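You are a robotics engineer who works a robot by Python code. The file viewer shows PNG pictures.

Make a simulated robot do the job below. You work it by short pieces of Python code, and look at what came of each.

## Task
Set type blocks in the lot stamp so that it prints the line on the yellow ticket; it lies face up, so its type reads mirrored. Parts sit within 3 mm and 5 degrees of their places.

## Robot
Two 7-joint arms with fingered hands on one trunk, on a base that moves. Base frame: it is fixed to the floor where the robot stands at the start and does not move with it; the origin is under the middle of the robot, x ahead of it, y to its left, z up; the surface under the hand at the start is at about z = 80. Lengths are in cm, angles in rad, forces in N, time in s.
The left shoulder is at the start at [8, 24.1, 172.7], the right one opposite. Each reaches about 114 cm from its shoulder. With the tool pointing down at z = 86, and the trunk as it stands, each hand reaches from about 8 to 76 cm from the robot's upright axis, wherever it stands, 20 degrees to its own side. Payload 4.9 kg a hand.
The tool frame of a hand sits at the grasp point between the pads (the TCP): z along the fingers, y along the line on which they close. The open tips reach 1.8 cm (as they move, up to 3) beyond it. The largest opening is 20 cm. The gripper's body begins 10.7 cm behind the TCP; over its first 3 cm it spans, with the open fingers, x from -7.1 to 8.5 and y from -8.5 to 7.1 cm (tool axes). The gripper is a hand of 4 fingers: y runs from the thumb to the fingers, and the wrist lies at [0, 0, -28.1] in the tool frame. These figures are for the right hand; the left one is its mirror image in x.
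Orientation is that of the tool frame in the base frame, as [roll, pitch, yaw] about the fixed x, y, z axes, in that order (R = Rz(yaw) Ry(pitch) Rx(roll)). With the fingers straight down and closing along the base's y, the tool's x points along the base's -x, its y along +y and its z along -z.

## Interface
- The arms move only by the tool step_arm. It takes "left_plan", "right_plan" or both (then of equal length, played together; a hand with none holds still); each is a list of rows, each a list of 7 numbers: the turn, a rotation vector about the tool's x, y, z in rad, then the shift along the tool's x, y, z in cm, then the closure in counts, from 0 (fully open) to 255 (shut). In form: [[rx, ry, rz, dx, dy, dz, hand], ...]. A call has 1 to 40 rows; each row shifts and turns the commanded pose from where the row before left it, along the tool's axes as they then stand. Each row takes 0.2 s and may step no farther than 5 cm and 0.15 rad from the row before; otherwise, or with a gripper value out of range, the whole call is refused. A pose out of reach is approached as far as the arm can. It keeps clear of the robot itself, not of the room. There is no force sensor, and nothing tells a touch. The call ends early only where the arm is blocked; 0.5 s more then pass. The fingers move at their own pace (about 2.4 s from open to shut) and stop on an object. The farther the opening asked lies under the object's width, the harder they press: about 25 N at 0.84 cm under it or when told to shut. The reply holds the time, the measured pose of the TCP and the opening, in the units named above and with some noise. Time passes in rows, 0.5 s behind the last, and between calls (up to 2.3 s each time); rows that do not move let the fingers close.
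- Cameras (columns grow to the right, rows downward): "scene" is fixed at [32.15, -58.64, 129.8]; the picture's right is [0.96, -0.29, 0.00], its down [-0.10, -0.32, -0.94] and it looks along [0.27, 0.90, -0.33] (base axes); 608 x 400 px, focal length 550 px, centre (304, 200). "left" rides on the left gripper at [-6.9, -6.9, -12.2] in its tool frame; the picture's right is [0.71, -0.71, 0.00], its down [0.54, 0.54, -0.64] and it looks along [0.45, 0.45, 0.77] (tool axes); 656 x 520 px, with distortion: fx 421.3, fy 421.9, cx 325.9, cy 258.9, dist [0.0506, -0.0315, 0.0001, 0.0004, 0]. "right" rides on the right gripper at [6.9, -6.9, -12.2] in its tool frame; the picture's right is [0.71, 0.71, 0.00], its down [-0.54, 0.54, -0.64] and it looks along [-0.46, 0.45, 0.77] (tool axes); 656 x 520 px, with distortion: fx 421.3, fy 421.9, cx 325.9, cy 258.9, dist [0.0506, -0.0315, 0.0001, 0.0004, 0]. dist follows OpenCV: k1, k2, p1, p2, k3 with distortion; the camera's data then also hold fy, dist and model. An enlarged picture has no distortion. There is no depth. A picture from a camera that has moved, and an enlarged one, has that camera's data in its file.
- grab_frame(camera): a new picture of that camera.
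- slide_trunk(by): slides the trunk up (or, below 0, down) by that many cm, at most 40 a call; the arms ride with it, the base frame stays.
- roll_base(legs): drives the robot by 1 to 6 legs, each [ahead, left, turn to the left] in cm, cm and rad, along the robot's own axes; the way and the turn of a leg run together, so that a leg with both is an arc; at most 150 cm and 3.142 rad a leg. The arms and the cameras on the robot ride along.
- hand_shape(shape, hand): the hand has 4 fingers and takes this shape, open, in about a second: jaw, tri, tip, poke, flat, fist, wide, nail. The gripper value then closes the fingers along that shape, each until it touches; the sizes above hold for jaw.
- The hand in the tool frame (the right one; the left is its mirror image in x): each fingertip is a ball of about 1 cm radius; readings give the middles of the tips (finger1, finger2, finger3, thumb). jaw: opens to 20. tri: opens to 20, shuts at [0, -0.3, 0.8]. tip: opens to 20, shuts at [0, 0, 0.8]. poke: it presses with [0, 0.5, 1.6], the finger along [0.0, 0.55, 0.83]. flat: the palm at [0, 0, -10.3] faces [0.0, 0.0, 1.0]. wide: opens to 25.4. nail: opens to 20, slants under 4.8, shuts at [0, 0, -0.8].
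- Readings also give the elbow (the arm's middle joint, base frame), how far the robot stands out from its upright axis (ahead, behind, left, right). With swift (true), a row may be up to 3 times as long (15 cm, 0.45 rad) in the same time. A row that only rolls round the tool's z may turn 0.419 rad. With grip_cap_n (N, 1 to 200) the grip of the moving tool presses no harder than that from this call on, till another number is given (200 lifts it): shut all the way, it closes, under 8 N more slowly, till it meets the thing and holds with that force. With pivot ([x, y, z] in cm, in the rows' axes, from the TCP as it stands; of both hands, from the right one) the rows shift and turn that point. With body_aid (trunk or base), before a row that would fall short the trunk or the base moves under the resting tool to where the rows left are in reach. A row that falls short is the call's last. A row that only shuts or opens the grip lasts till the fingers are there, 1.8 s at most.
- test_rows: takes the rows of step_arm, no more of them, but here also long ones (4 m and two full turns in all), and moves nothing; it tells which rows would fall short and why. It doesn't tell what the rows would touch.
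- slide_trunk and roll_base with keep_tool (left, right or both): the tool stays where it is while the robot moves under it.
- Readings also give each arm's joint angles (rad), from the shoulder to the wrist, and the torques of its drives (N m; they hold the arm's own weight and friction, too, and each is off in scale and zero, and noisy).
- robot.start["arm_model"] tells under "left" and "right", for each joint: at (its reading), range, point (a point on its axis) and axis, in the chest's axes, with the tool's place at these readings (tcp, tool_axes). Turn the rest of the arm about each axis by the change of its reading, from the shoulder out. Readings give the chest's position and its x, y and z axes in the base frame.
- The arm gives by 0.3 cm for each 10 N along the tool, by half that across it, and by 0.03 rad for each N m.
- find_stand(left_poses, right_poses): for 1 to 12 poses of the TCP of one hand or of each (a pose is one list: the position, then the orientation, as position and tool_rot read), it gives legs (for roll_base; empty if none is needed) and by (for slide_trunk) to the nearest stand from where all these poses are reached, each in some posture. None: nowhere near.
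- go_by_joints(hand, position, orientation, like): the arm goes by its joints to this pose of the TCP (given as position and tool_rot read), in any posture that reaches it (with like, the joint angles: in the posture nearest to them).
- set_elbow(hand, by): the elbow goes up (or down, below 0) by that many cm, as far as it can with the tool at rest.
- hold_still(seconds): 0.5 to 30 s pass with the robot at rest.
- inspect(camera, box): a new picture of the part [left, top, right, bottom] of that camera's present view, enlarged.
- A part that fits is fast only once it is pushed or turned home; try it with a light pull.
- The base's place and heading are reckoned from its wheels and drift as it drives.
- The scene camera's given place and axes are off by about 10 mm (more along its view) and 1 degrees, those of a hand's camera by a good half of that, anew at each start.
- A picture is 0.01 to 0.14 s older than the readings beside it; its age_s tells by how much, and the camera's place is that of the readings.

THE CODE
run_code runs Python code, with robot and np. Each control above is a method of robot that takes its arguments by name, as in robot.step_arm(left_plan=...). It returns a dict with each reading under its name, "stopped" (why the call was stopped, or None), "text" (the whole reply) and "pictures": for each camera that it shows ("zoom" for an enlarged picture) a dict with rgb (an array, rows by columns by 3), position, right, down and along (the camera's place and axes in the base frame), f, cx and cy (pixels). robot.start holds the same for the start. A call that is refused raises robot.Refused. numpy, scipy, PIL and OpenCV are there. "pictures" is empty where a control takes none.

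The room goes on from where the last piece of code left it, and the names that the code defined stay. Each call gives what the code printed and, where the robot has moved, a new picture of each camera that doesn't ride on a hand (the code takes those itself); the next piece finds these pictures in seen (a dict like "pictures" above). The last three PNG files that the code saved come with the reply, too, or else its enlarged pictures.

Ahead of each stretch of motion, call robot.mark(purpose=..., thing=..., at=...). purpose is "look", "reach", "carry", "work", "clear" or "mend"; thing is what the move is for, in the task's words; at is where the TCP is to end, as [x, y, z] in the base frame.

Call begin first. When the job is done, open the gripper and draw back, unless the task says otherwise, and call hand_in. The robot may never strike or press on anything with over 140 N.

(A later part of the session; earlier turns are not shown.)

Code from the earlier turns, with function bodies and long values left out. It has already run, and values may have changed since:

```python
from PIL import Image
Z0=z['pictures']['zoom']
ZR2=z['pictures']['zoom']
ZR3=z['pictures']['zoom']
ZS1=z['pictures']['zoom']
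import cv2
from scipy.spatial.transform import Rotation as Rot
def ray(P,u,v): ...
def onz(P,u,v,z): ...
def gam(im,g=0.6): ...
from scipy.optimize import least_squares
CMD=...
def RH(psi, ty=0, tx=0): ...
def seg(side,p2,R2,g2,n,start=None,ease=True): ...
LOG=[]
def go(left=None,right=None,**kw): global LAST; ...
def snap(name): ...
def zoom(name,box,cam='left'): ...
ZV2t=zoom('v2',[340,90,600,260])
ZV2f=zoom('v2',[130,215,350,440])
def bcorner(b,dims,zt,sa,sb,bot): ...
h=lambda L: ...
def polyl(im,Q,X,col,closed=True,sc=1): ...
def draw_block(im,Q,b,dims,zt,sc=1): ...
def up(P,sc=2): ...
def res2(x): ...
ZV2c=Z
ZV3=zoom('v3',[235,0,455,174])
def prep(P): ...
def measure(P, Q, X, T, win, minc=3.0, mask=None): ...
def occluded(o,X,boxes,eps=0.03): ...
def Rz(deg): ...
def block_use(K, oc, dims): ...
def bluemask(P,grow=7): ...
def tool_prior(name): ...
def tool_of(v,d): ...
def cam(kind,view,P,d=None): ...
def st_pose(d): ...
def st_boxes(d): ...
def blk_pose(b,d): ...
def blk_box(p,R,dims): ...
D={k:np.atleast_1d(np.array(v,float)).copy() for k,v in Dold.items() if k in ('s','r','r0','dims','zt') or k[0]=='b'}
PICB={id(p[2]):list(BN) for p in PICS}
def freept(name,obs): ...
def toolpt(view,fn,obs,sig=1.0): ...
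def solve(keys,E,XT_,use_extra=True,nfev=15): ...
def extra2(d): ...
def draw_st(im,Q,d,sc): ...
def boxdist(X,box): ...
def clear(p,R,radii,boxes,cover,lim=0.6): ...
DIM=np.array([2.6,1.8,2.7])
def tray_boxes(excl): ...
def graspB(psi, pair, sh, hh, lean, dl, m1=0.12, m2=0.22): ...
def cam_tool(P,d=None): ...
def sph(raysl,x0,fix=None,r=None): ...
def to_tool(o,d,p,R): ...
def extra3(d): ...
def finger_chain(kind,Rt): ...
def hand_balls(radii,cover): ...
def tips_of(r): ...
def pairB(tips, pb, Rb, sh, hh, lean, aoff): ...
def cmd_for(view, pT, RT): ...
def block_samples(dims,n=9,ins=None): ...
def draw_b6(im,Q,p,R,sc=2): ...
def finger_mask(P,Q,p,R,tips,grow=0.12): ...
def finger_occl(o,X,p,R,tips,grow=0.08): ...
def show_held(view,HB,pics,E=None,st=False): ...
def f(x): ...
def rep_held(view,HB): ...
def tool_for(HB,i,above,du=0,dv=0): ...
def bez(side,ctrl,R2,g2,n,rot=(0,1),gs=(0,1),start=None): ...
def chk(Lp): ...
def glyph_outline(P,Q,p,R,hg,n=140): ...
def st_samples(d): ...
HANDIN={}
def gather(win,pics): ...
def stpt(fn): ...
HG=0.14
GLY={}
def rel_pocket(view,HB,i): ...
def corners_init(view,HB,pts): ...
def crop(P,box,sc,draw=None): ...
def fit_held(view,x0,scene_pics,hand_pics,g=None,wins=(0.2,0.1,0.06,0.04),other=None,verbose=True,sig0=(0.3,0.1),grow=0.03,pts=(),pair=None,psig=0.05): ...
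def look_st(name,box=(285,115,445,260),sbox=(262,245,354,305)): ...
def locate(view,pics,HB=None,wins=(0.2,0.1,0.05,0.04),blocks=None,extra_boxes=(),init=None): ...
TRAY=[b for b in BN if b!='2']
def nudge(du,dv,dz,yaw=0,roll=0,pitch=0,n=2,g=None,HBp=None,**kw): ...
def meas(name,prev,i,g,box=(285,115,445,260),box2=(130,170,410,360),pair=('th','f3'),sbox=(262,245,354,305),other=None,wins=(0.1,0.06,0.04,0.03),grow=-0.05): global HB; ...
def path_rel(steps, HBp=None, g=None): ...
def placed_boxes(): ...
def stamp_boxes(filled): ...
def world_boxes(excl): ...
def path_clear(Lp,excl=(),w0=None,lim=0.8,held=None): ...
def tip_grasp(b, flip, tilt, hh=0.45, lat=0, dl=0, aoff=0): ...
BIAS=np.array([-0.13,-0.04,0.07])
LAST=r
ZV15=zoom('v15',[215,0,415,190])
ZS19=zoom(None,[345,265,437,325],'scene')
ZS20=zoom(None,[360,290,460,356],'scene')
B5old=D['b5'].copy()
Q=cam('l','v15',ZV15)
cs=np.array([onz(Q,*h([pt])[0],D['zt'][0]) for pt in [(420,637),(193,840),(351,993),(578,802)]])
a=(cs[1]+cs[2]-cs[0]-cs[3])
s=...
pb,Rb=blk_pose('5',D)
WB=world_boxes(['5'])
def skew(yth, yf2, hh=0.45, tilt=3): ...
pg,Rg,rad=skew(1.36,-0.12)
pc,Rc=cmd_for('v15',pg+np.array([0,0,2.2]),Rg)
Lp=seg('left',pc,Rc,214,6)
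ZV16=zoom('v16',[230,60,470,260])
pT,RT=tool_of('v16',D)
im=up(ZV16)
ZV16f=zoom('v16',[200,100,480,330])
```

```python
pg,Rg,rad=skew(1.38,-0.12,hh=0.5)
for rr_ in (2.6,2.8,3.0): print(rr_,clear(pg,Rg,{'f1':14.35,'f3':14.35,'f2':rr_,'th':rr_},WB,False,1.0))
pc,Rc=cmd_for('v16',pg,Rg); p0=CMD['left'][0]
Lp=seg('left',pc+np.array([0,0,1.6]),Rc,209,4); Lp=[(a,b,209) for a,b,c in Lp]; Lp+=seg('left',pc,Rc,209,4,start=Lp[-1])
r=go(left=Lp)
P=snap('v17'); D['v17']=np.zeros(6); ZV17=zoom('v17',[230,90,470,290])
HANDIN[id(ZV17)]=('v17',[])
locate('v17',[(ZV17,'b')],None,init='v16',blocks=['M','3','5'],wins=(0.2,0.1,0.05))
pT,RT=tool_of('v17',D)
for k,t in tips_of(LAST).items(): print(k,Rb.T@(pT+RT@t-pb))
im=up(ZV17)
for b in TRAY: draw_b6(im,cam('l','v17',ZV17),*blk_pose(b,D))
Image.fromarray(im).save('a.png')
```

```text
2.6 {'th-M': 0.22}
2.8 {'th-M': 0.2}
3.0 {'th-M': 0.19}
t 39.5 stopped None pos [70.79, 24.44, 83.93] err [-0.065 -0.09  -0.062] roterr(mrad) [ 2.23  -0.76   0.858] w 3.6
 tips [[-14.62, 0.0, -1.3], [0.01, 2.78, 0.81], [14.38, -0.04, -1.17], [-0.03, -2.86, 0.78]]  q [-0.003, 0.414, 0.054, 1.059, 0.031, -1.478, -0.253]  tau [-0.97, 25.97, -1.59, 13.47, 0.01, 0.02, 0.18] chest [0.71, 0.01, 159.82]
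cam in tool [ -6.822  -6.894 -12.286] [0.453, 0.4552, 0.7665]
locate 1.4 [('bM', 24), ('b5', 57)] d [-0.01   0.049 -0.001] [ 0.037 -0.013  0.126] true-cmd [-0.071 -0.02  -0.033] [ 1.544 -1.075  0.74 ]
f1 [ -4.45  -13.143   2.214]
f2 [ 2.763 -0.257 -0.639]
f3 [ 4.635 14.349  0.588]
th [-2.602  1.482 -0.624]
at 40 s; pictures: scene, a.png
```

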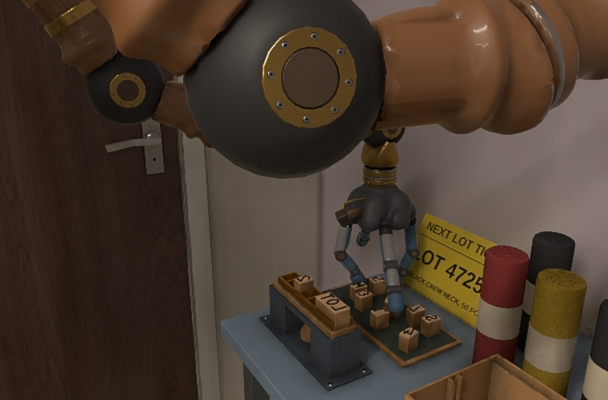

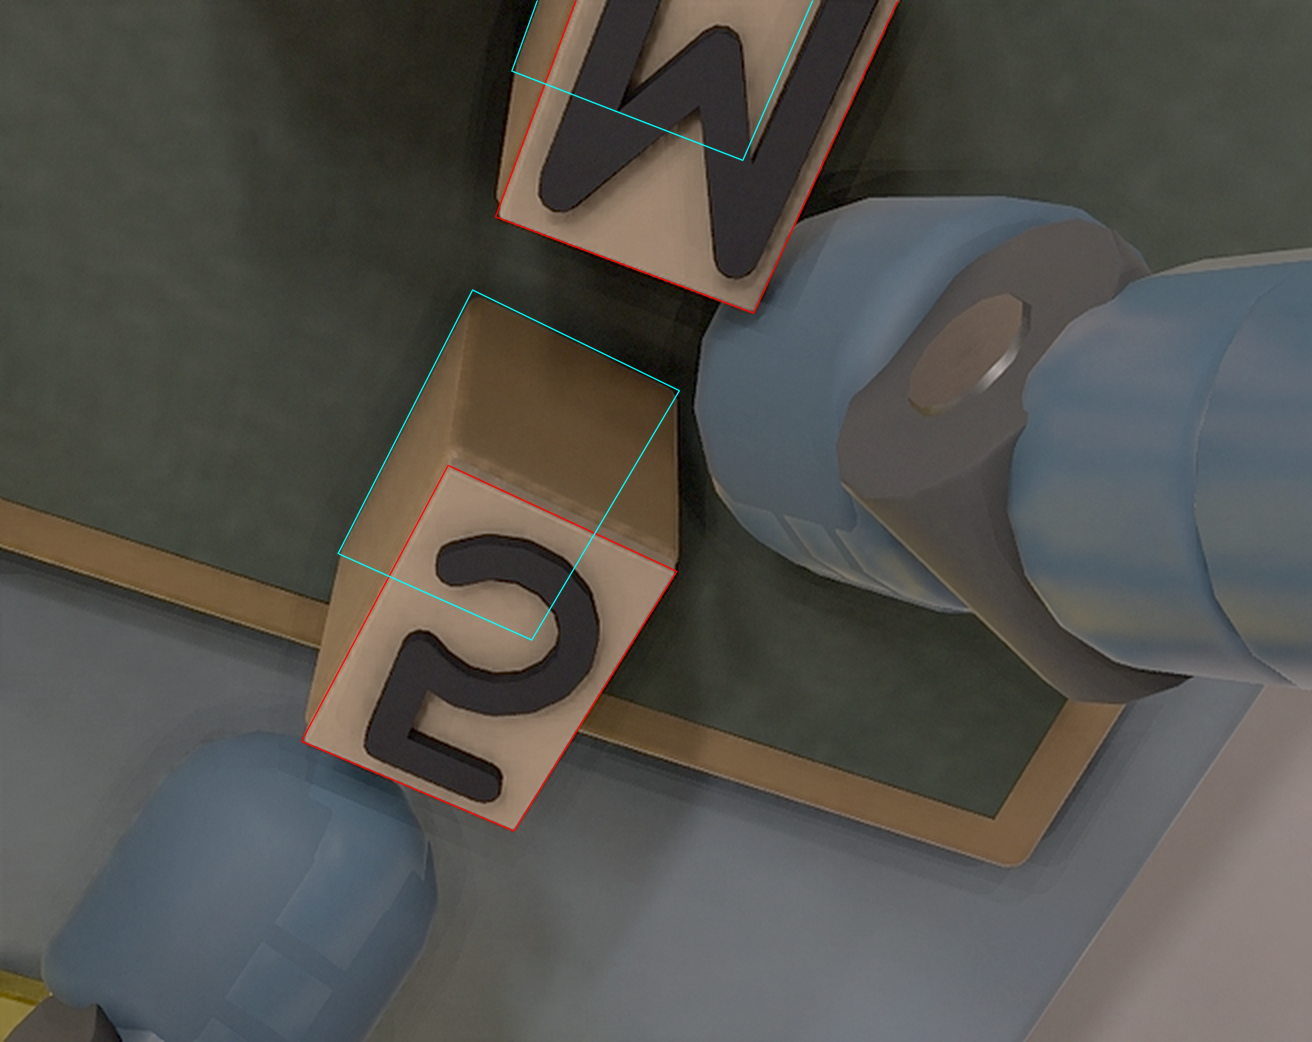

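```python
p,R,g0=CMD['left']
Lp=[(p+np.array([0,0,0.08]),R,228)]+[(p+np.array([0,0,0.1]),R,228)]*4
r=go(left=Lp,grip_cap_n=6)
P=snap('v18'); D['v18']=np.zeros(6); ZV18=zoom('v18',[230,90,470,290]); Image.fromarray(up(ZV18)).save('a.png')
pT,RT=tool_of('v17',D); HB=(RT.T@(pb-pT),RT.T@Rb)
locate('v18',[(ZV18,'b')],None,init='v17',blocks=['M','3'],wins=(0.2,0.1,0.05))
HB,E=fit_held('v18',HB,[],[ZV18],'5',wins=(0.25,0.15,0.08,0.04),pair=None); rep_held('v18',HB); show_held('v18',HB,[('l',ZV18)],E)
```

```text
t 41.6 stopped None pos [70.64, 24.36, 84.04] err [-0.215 -0.17  -0.052] roterr(mrad) [ 1.823 -2.715  0.962] w 2.49
 tips [[-11.85, 0.01, 0.47], [-0.01, 2.11, 0.77], [12.49, -0.04, 0.24], [-0.01, -2.02, 0.78]]  q [-0.003, 0.414, 0.054, 1.063, 0.031, -1.48, -0.253]  tau [-0.25, 25.87, -1.43, 13.02, 0.21, -0.07, 0.13] chest [0.72, 0.01, 159.82]
cam in tool [ -6.751  -6.802 -12.183] [0.4527, 0.4538, 0.7675]
locate 5.1 [('bM', 24)] d [0.14  0.105 0.059] [0.059 0.065 0.002] true-cmd [-0.029 -0.022 -0.023] [ 0.797 -2.213  1.133]
held cost 3.7 n [323] sd [0.019 0.019 0.037] [0.218 0.203 0.201]
in tool [-0.765  0.141  0.288] world euler [ 2.249 -0.808  4.117]
  f2 [ 2.088  0.142 -0.548]
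  th [-1.885  1.268 -0.564]
at 42 s; pictures: scene, a.png
```

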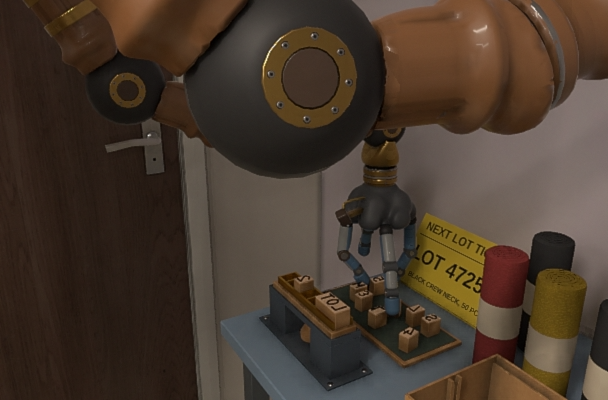

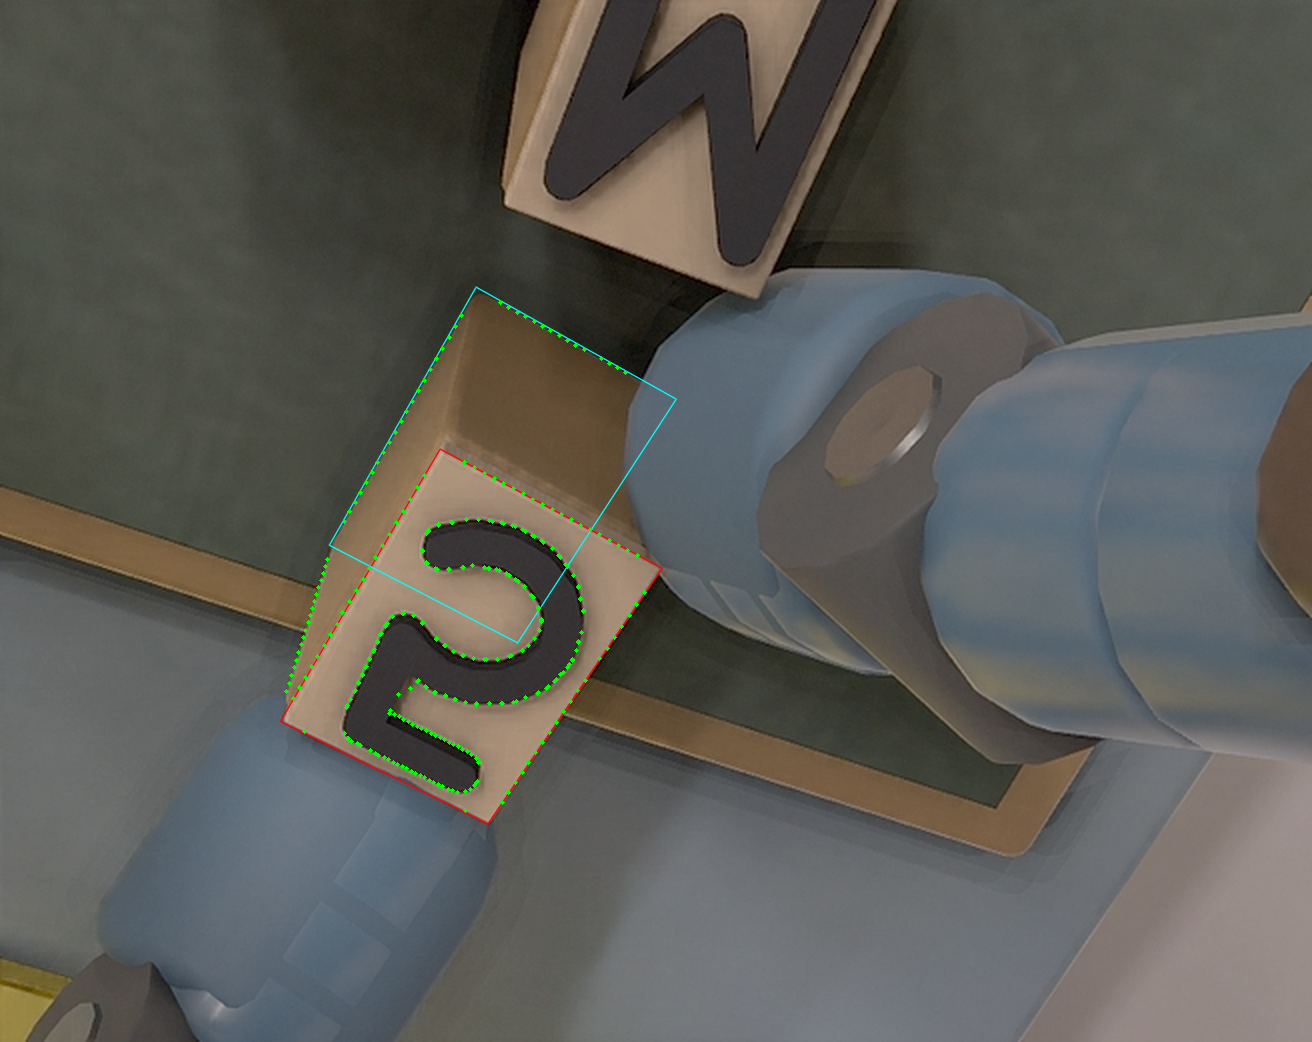

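```python
ZS21=zoom(None,[350,275,450,345],'scene'); im=up(ZS21)
Image.fromarray(im).save('a.png')
for b in TRAY: draw_b6(im,cam('s',None,ZS21),*blk_pose(b,D))
Image.fromarray(im).save('b.png')
pT,RT=tool_of('v18',D); pl,Rl=blk_pose('L',D)
print('f1 in world',pT+RT@tips_of(LAST)['f1'],'in L frame',Rl.T@(pT+RT@tips_of(LAST)['f1']-pl))
```

```text
f1 in world [68.427 12.894 84.216] in L frame [-1.742  0.962  0.419]
at 42 s; pictures: a.png, b.png
```

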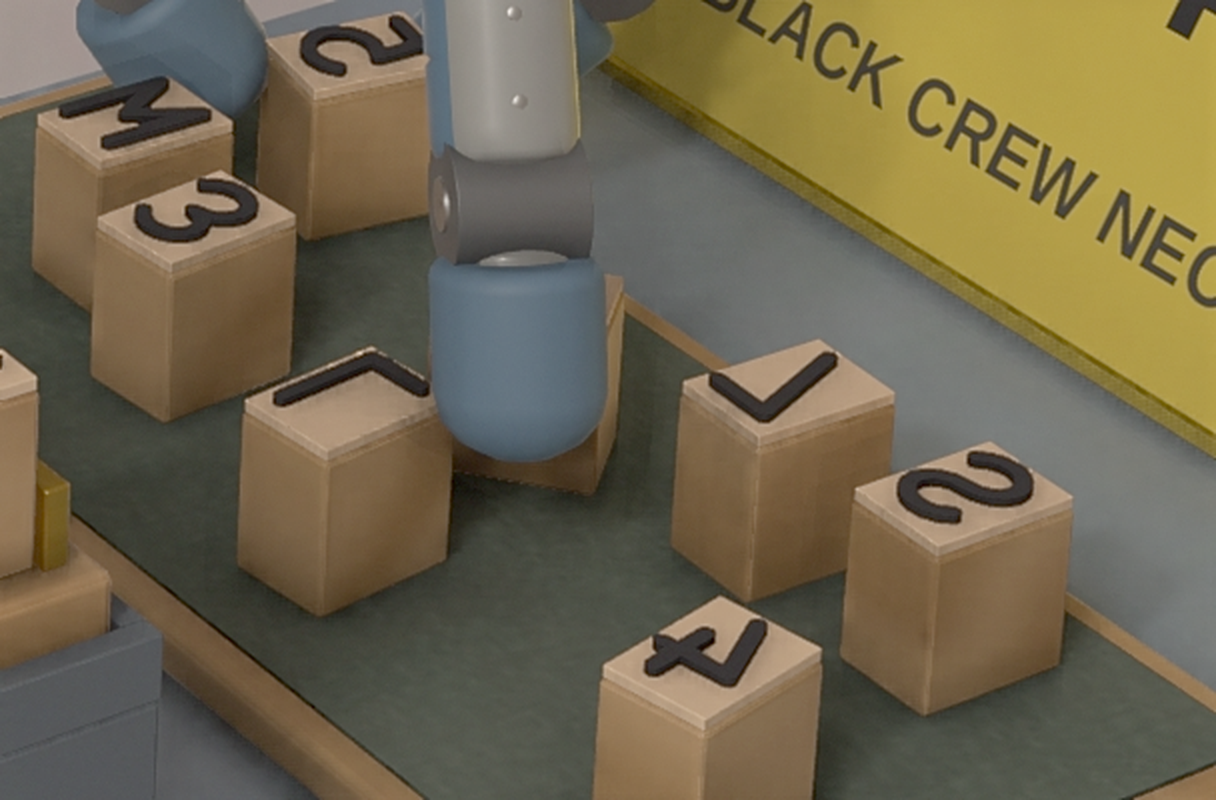

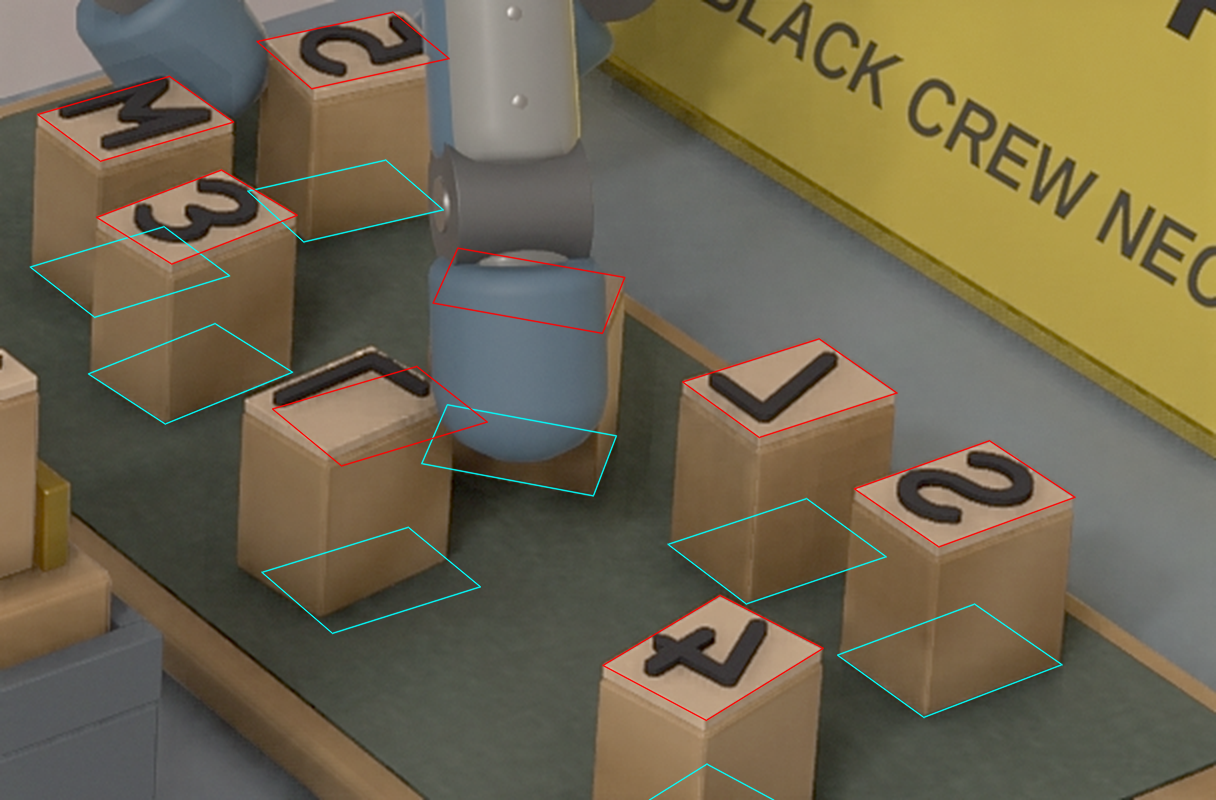

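```python
robot.mark(purpose='carry',thing='type block 5',at=[53.4,18.4,91])
p,R,g0=CMD['left']
Lp=seg('left',p+np.array([0,0,3.4]),R,228,5)
r=go(left=Lp,grip_cap_n=14)
P=snap('v19'); D['v19']=np.zeros(6); ZV19=zoom('v19',[250,140,420,280]); ZV19b=zoom('v19',[230,0,470,190]); ZS22=zoom(None,[340,245,432,305],'scene')
locate('v19',[(ZV19b,'b')],HB,init='v18',blocks=['M','3'],wins=(0.2,0.1,0.05))
HB,E=fit_held('v19',HB,[ZS22],[ZV19],'5',wins=(0.25,0.15,0.08,0.04)); rep_held('v19',HB); show_held('v19',HB,[('s',ZS22),('l',ZV19)],E)
```

```text
t 43.4 stopped None pos [70.72, 24.53, 87.57] err [-0.135  0.     0.078] roterr(mrad) [ 1.823 -2.715  0.962] w 2.14
 tips [[-14.63, 0.01, -1.29], [-0.04, 1.97, 0.8], [14.48, 0.06, -1.28], [-0.1, -1.94, 0.86]]  q [-0.003, 0.396, 0.052, 1.171, 0.031, -1.573, -0.25]  tau [-0.27, 25.94, -0.76, 12.88, 0.16, -0.1, 0.13] chest [0.71, 0.0, 159.82]
cam in tool [ -6.77   -6.757 -12.132] [0.4549, 0.454, 0.7661]
locate 12.4 [('bM', 56), ('b3', 22)] d [ 0.036 -0.045  0.002] [-0.276 -0.038  0.427] true-cmd [-0.029 -0.001  0.034] [ 1.812 -2.712  1.58 ]
held cost 4.0 n [10, 50] sd [0.037 0.038 0.075] [0.451 0.556 0.854]
in tool [-0.63   0.118  0.572] world euler [ 0.821 -4.698 -1.011]
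  f2 [ 1.901  0.218 -0.409]
  th [-1.946  0.884 -0.178]
at 43 s; pictures: scene, a.png, b.png
```

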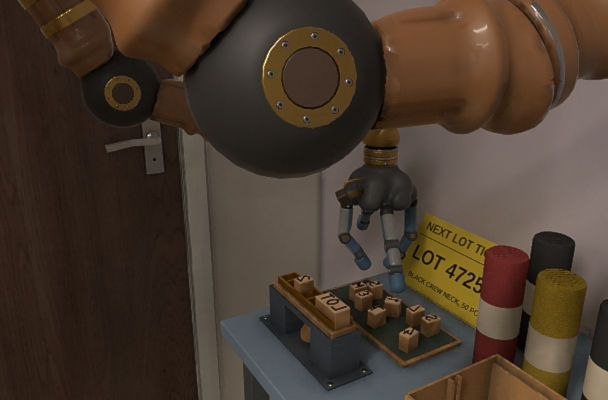

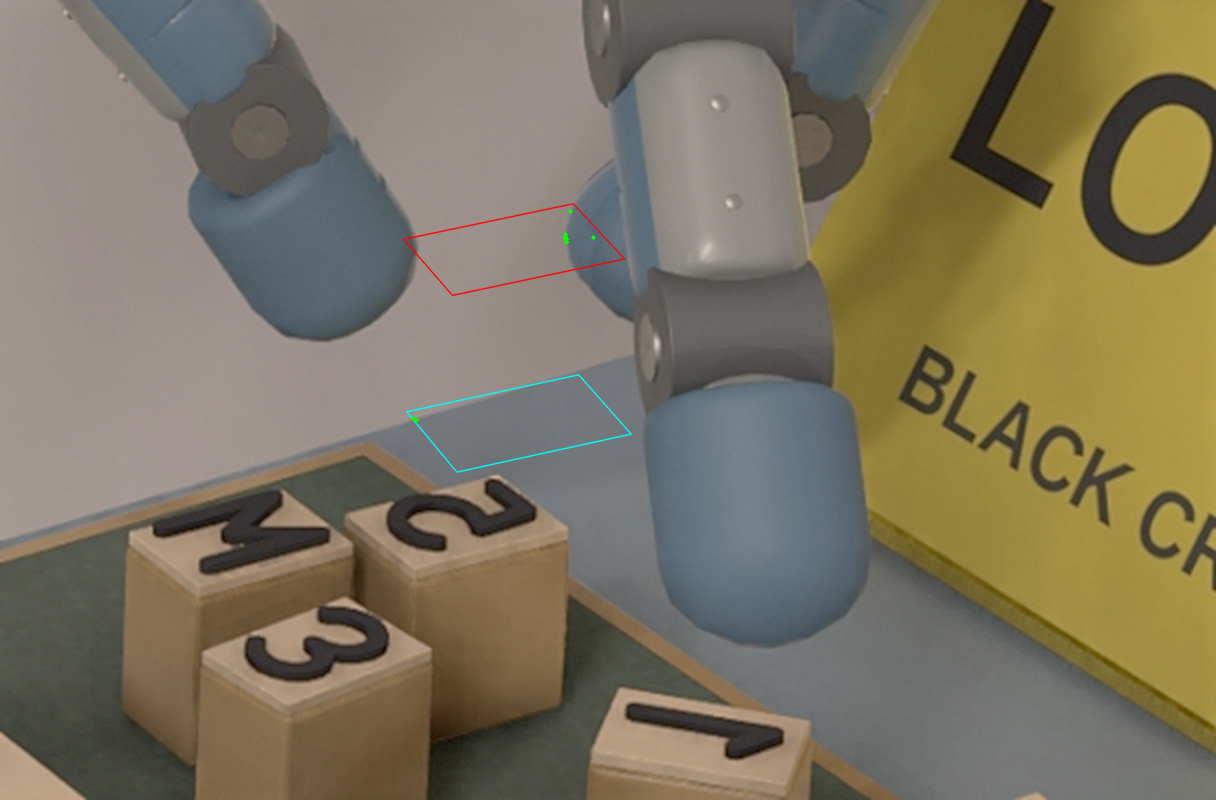

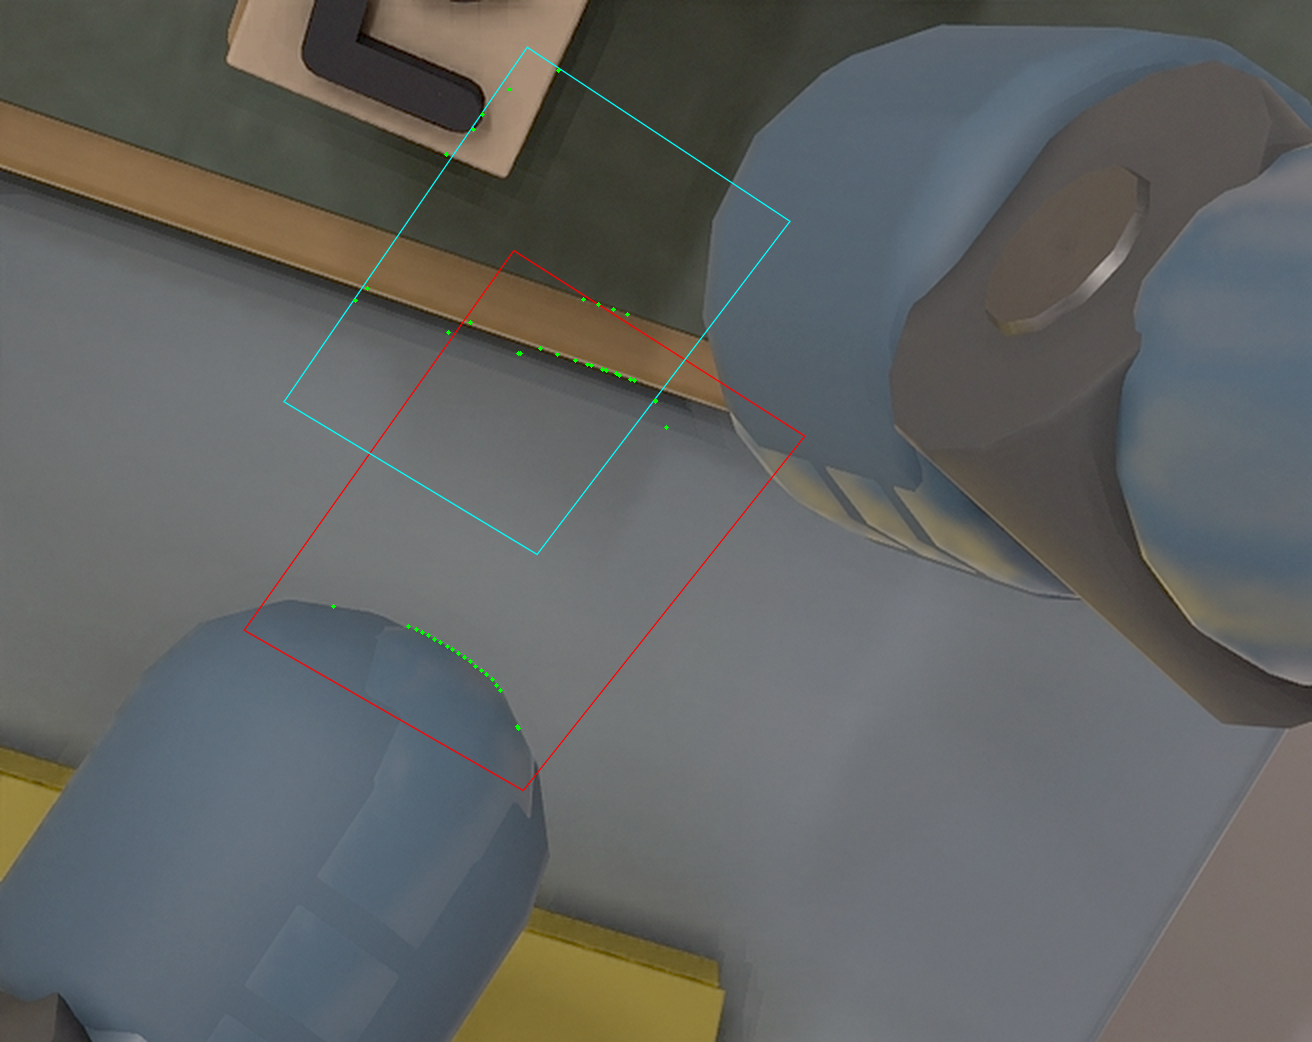

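```python
ZS23=zoom(None,[345,268,437,328],'scene')
Q=cam('s',None,ZS22); cs=np.array([onz(Q,*h([pt])[0],D['zt'][0]) for pt in [(416,574),(568,531),(501,474),(345,514)]])
a=(cs[1]+cs[2]-cs[0]-cs[3]); D['b5']=np.array([*cs.mean(0)[:2],np.degrees(np.arctan2(a[1],a[0]))]); print(D['b5'])
Q=cam('s',None,ZS21); c1,c2,c3=[onz(Q,*h([pt])[0],D['zt'][0]) for pt in [(245,399),(328,452),(372,347)]]
a=c1-c3; BLold=D['bL'].copy(); D['bL']=np.array([*((c2+c3)/2)[:2],np.degrees(np.arctan2(a[1],a[0]))%360]); print(D['bL'])
PICB[id(ZV19b)]=['M','3','5']; PICB[id(ZS23)]=['M','3','5','1','L','7','S']; HANDIN[id(ZS23)]=('v19',[]); HANDIN[id(ZV19b)]=('v19',[])
old={b:D['b'+b].copy() for b in TRAY}
for win in (0.15,0.08,0.04):
    E=gather(win,[('l','v19',ZV19b,'b'),('s',None,ZS23,'b')]); s=solve(['v19','b5','bL'],E,[],use_extra=False)
print(s.cost,D['b5'],D['bL'],D['bL']-BLold)
for P_,k,v,fn in ((ZV19b,'l','v19','a'),(ZS23,'s',None,'b')):
    im=up(P_)
    for b in TRAY: draw_b6(im,cam(k,v,P_),*blk_pose(b,D))
    Image.fromarray(im).save(fn+'.png')
def plan_view(hands=(),fn='c.png',x=(58,82),y=(0,34),ppc=30):
    im=np.full((int((x[1]-x[0])*ppc),int((y[1]-y[0])*ppc),3),255,np.uint8)
    f=lambda X:np.c_[(y[1]-np.atleast_2d(X)[:,1])*ppc,(x[1]-np.atleast_2d(X)[:,0])*ppc].astype(np.int32)
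    for b in TRAY:
        cv2.polylines(im,[f(np.array([bcorner(D['b'+b],DIM,0,*c,0) for c in [(1,1),(1,-1),(-1,-1),(-1,1)]]))],True,(0,0,0),1,cv2.LINE_AA); cv2.putText(im,b,tuple(int(t) for t in f(np.r_[D['b'+b][:2],0])[0]+[-8,8]),0,0.8,(0,0,0),2)
    cv2.polylines(im,[f(MAT)],True,(0,140,0),1)
    for X in hands: cv2.circle(im,tuple(int(t) for t in f(X)[0]),ppc,(0,0,255),1)
    Image.fromarray(im).save(fn)
zf=D['zt'][0]-2.73; q=cam('l','v17',ZV17); q2=cam('s',None,ZS20); q3=cam('l','v2',ZV2t); q4=cam('s',None,ZS1)
MAT=np.array([onz(q,*h([(996,818)])[0],zf),onz(q2,*h([(1177,607)])[0],zf),onz(cam('r','r0',ZR2),85,322,zf),onz(q3,*h([(814,155)])[0],zf)]); print(MAT)
plan_view()
pb,Rb=blk_pose('5',D)
for b in 'M31':
    print(b,[(Rb.T@(bcorner(D['b'+b],DIM,D['zt'][0],*c,0)-pb))[:2].round(2).tolist() for c in [(1,1),(1,-1),(-1,-1),(-1,1)]])
```

```text
[69.432 22.264 10.777]
[ 66.321  14.043 198.805]
23.68879271464056 [69.516 22.34   9.439] [ 66.28   14.076 201.377] [-0.256  0.566 10.526]
[[71.122 29.314 81.067]
 [76.643  6.114 81.067]
 [66.262  3.627 81.067]
 [60.692 26.744 81.067]]
M [[-1.63, 1.87], [-1.53, 0.08], [-4.12, -0.08], [-4.23, 1.72]]
3 [[-4.81, -3.26], [-5.09, -1.48], [-2.53, -1.06], [-2.24, -2.84]]
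1 [[1.14, -6.56], [-0.17, -7.8], [-1.96, -5.92], [-0.65, -4.68]]
at 43 s; pictures: a.png, b.png, c.png
```

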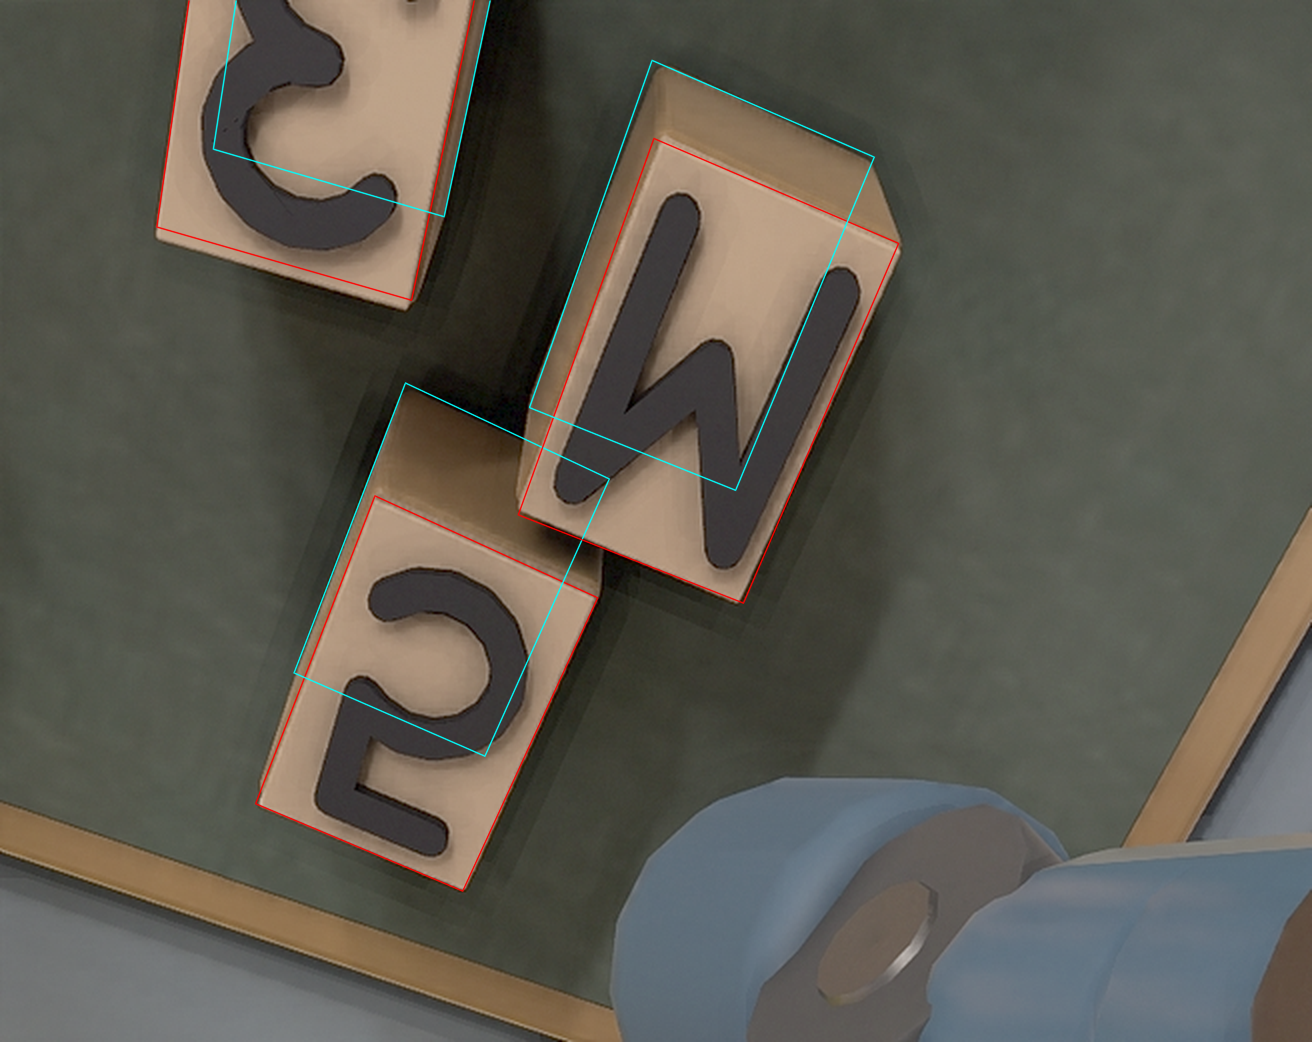

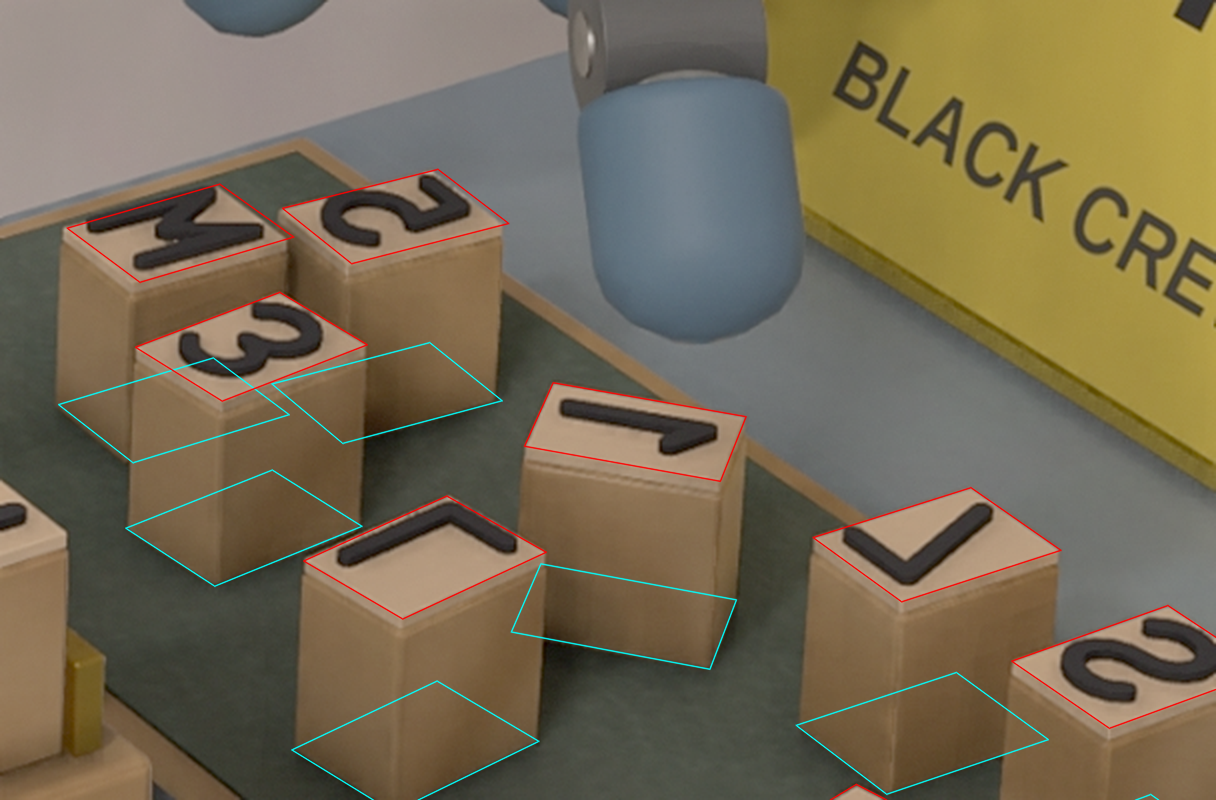

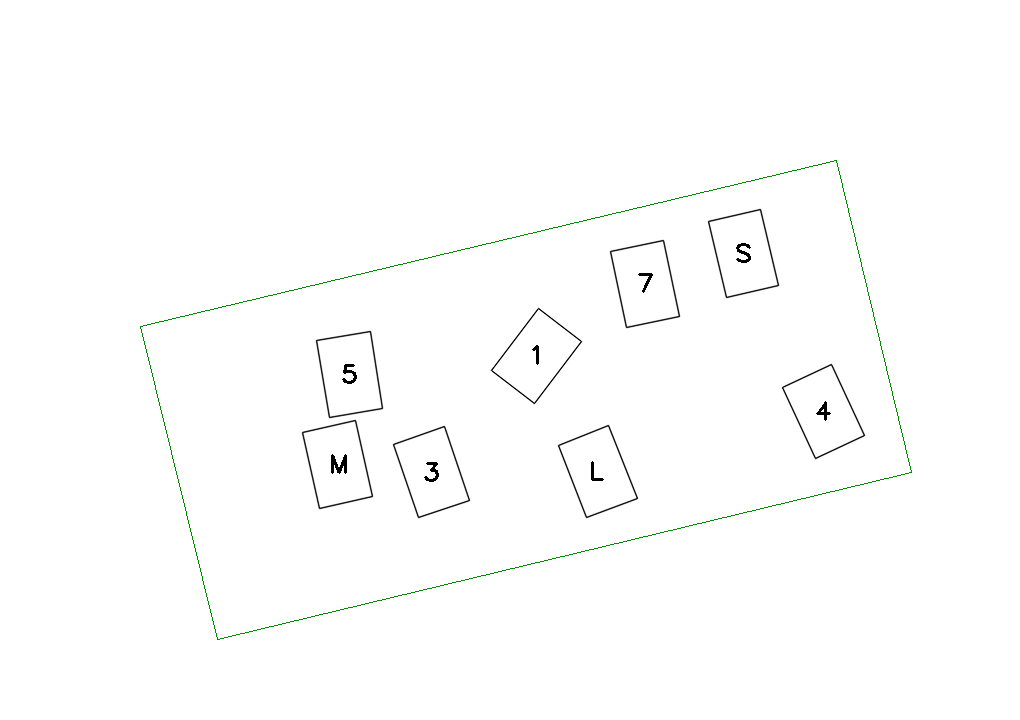

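```python
for win in (0.1,0.05):
    E=gather(win,[('l','v19',ZV19b,'b'),('s',None,ZS23,'b')]); s=solve(['v19','b5','bL','bM'],E,[],use_extra=False)
print(s.cost,D['b5'],D['bL'],D['bM'],D['v19'])
# red roll from its top rim in two cameras
Zr=cam('r','r0',ZR3); Zs=cam('s',None,Z0)
rim=[(Zr,p_) for p_ in [(27,215),(45,258),(85,280),(125,287),(175,277),(212,255),(227,222)]]+[(Zs,p_) for p_ in [(514,103),(530,93),(555,90),(580,95),(597,106)]]
ss=least_squares(lambda x:[np.linalg.norm(onz(Q,*p_,x[2])[:2]-x[:2])-x[3] for Q,p_ in rim],[78.8,0,98,2.9]); print(ss.x,ss.fun); ROLL=ss.x+np.array([0,0,0.3,0.15])
pg,Rg=tip_grasp('4',False,2.0); WB=world_boxes([])
print(clear(pg,Rg,{'f1':14.35,'f3':14.35,'f2':2.9,'th':2.9},WB,False,2.5))
robot.mark(purpose='reach',thing='type block 4',at=[float(x) for x in pg])
p0=CMD['left'][0]; ph=pg+np.array([0,0,2.6])-BIAS
Lp=bez('left',[p0+[-1,-5,2],ph+[0,3,3],ph],Rg,208,12,gs=(0,0.01)); chk(Lp); path_clear(Lp,lim=2)
```

```text
17.956538645640425 [69.445 22.314  9.294] [ 66.281  14.073 201.424] [66.455 22.728 11.207] [-0.032 -0.072 -0.016 -0.     0.     0.   ]
[78.155 -0.977 99.211  2.805] [-0.015 -0.017 -0.014  0.034 -0.041  0.02   0.042  0.085 -0.237  0.084
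  0.14  -0.082]
{'f1-roll': 1.79, 'f3-3': 1.71, 'f3-floor': 2.45, 'f2-7': 2.11, 'f2-S': -0.26, 'f2-4': 0.6, 'f2-floor': 1.15, 'th-4': 0.6, 'th-floor': 1.15, 'th-wood': 2.16, 'th-stand': 1.83}
rows 12 max turn 0.066 max step 2.12
closest {'f1-roll': (1.65, 11), 'f2-S': (1.47, 11), 'th-4': (1.4, 11), 'f2-4': (1.56, 11)}
at 43 s; pictures: none, as the robot has not moved
```

```python
for lat in (0,-0.25):
  for dl in (0,-4,-7):
    for rad in (2.6,2.75):
        pg,Rg=tip_grasp('4',False,1.0,hh=0.42,lat=lat,dl=dl,aoff=0)
        print(lat,dl,rad,clear(pg,Rg,{'f1':14.35,'f3':14.35,'f2':rad,'th':rad},WB,False,1.3))
```

```text
0 0 2.6 {'f2-S': -0.08, 'f2-4': 0.3, 'f2-floor': 1.18, 'th-4': 0.3, 'th-floor': 1.18}
0 0 2.75 {'f2-S': -0.17, 'f2-4': 0.45, 'f2-floor': 1.18, 'th-4': 0.45, 'th-floor': 1.18}
0 -4 2.6 {'f3-3': 0.92, 'f2-S': -0.12, 'f2-4': 0.29, 'f2-floor': 1.18, 'th-4': 0.29, 'th-floor': 1.18}
0 -4 2.75 {'f3-3': 0.92, 'f2-S': -0.2, 'f2-4': 0.44, 'f2-floor': 1.18, 'th-4': 0.44, 'th-floor': 1.18}
0 -7 2.6 {'f3-3': 0.37, 'f2-S': -0.12, 'f2-4': 0.28, 'f2-floor': 1.18, 'th-4': 0.28, 'th-floor': 1.18}
0 -7 2.75 {'f3-3': 0.37, 'f2-S': -0.21, 'f2-4': 0.43, 'f2-floor': 1.18, 'th-4': 0.43, 'th-floor': 1.18}
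-0.25 0 2.6 {'f2-S': -0.12, 'f2-4': 0.3, 'f2-floor': 1.18, 'th-4': 0.3, 'th-floor': 1.18}
-0.25 0 2.75 {'f2-S': -0.2, 'f2-4': 0.45, 'f2-floor': 1.18, 'th-4': 0.45, 'th-floor': 1.18}
-0.25 -4 2.6 {'f3-3': 0.87, 'f2-S': -0.12, 'f2-4': 0.28, 'f2-floor': 1.18, 'th-4': 0.31, 'th-floor': 1.18}
-0.25 -4 2.75 {'f3-3': 0.87, 'f2-S': -0.21, 'f2-4': 0.43, 'f2-floor': 1.18, 'th-4': 0.46, 'th-floor': 1.18}
-0.25 -7 2.6 {'f3-3': 0.31, 'f2-S': -0.06, 'f2-4': 0.25, 'f2-floor': 1.18, 'th-4': 0.31, 'th-floor': 1.18}
-0.25 -7 2.75 {'f3-3': 0.31, 'f2-S': -0.14, 'f2-4': 0.4, 'f2-floor': 1.18, 'th-4': 0.46, 'th-floor': 1.18}
at 43 s; pictures: none, as the robot has not moved
```

```python
def tip_grasp(b,flip,tilt,hh=0.45,lat=0,dl=0,aoff=0,lean=0):
    # tilt>0 raises the spare finger on the right side; lean>0 leans the hand toward the robot
    pb,Rb=blk_pose(b,D); psi=D['b'+b][2]+(180 if flip else 0)+dl; R=RH(psi)
    ax=R[:,1]*np.sign(R[0,1]); side=np.array([-ax[1],ax[0],0])
    R=Rot.from_rotvec(-side*np.radians(lean)).as_matrix()@Rot.from_rotvec(-ax*np.radians(tilt)).as_matrix()@R
    return pb+side*lat+ax*aoff+np.array([0,0,-hh])-R@np.array([0,0,0.8]),R
for lean in (3,5):
  for dl in (0,4):
    pg,Rg=tip_grasp('4',False,1.0,hh=0.52,lat=0.1,dl=dl,lean=lean)
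    print(lean,dl,clear(pg,Rg,{'f1':14.35,'f3':14.35,'f2':2.7,'th':2.7},WB,False,1.5))
G4=dict(b='4',flip=False,tilt=1.0,hh=0.52,lat=0.1,dl=3,lean=5)
pg,Rg=tip_grasp(**G4)
p0=CMD['left'][0]; ph=pg+np.array([0,0,2.6])-BIAS
Lp=bez('left',[p0+[-1,-5,2],ph+[0,3,3],ph],Rg,211,12,gs=(0,0.01)); chk(Lp); path_clear(Lp,lim=2)
r=go(left=Lp)
P=snap('v20'); D['v20']=np.zeros(6); Image.fromarray(gam(P['rgb'])).save('a.png')
ZV20=zoom('v20',[170,50,450,290]); im=up(ZV20)
for b in TRAY: draw_b6(im,cam('l','v20',ZV20),*blk_pose(b,D))
Image.fromarray(im).save('b.png')
```

```text
3 0 {'f2-S': -0.01, 'f2-4': 0.4, 'f2-floor': 1.22, 'th-4': 0.4, 'th-floor': 0.94, 'th-stand': 1.47}
3 4 {'f1-roll': 1.26, 'f2-S': 0.04, 'f2-4': 0.38, 'f2-floor': 1.22, 'th-4': 0.4, 'th-floor': 0.94}
5 0 {'f2-S': 0.12, 'f2-4': 0.39, 'f2-floor': 1.31, 'th-4': 0.39, 'th-floor': 0.84, 'th-stand': 1.23}
5 4 {'f1-roll': 1.42, 'f2-S': 0.17, 'f2-4': 0.38, 'f2-floor': 1.31, 'th-4': 0.39, 'th-floor': 0.84}
rows 12 max turn 0.072 max step 2.12
closest {'f1-roll': (1.49, 11), 'th-4': (1.08, 11), 'f2-S': (1.72, 11), 'f2-4': (1.61, 11)}
t 46.2 stopped None pos [68.03, 6.68, 86.63] err [-0.267  0.023  0.026] roterr(mrad) [ 1.018 -3.211  0.288] w 3.54
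 tips [[-14.63, 0.01, -1.29], [0.02, 2.7, 0.84], [14.48, 0.06, -1.28], [0.02, -2.67, 0.81]]  q [-0.342, 0.333, 0.049, 1.243, -0.065, -1.494, 0.787]  tau [-0.67, 24.91, -1.31, 13.09, 0.08, 0.23, 0.09] chest [0.77, -0.2, 159.84]
cam in tool [ -6.868  -6.847 -12.378] [0.4523, 0.4543, 0.7676]
at 46 s; pictures: scene, a.png, b.png
```

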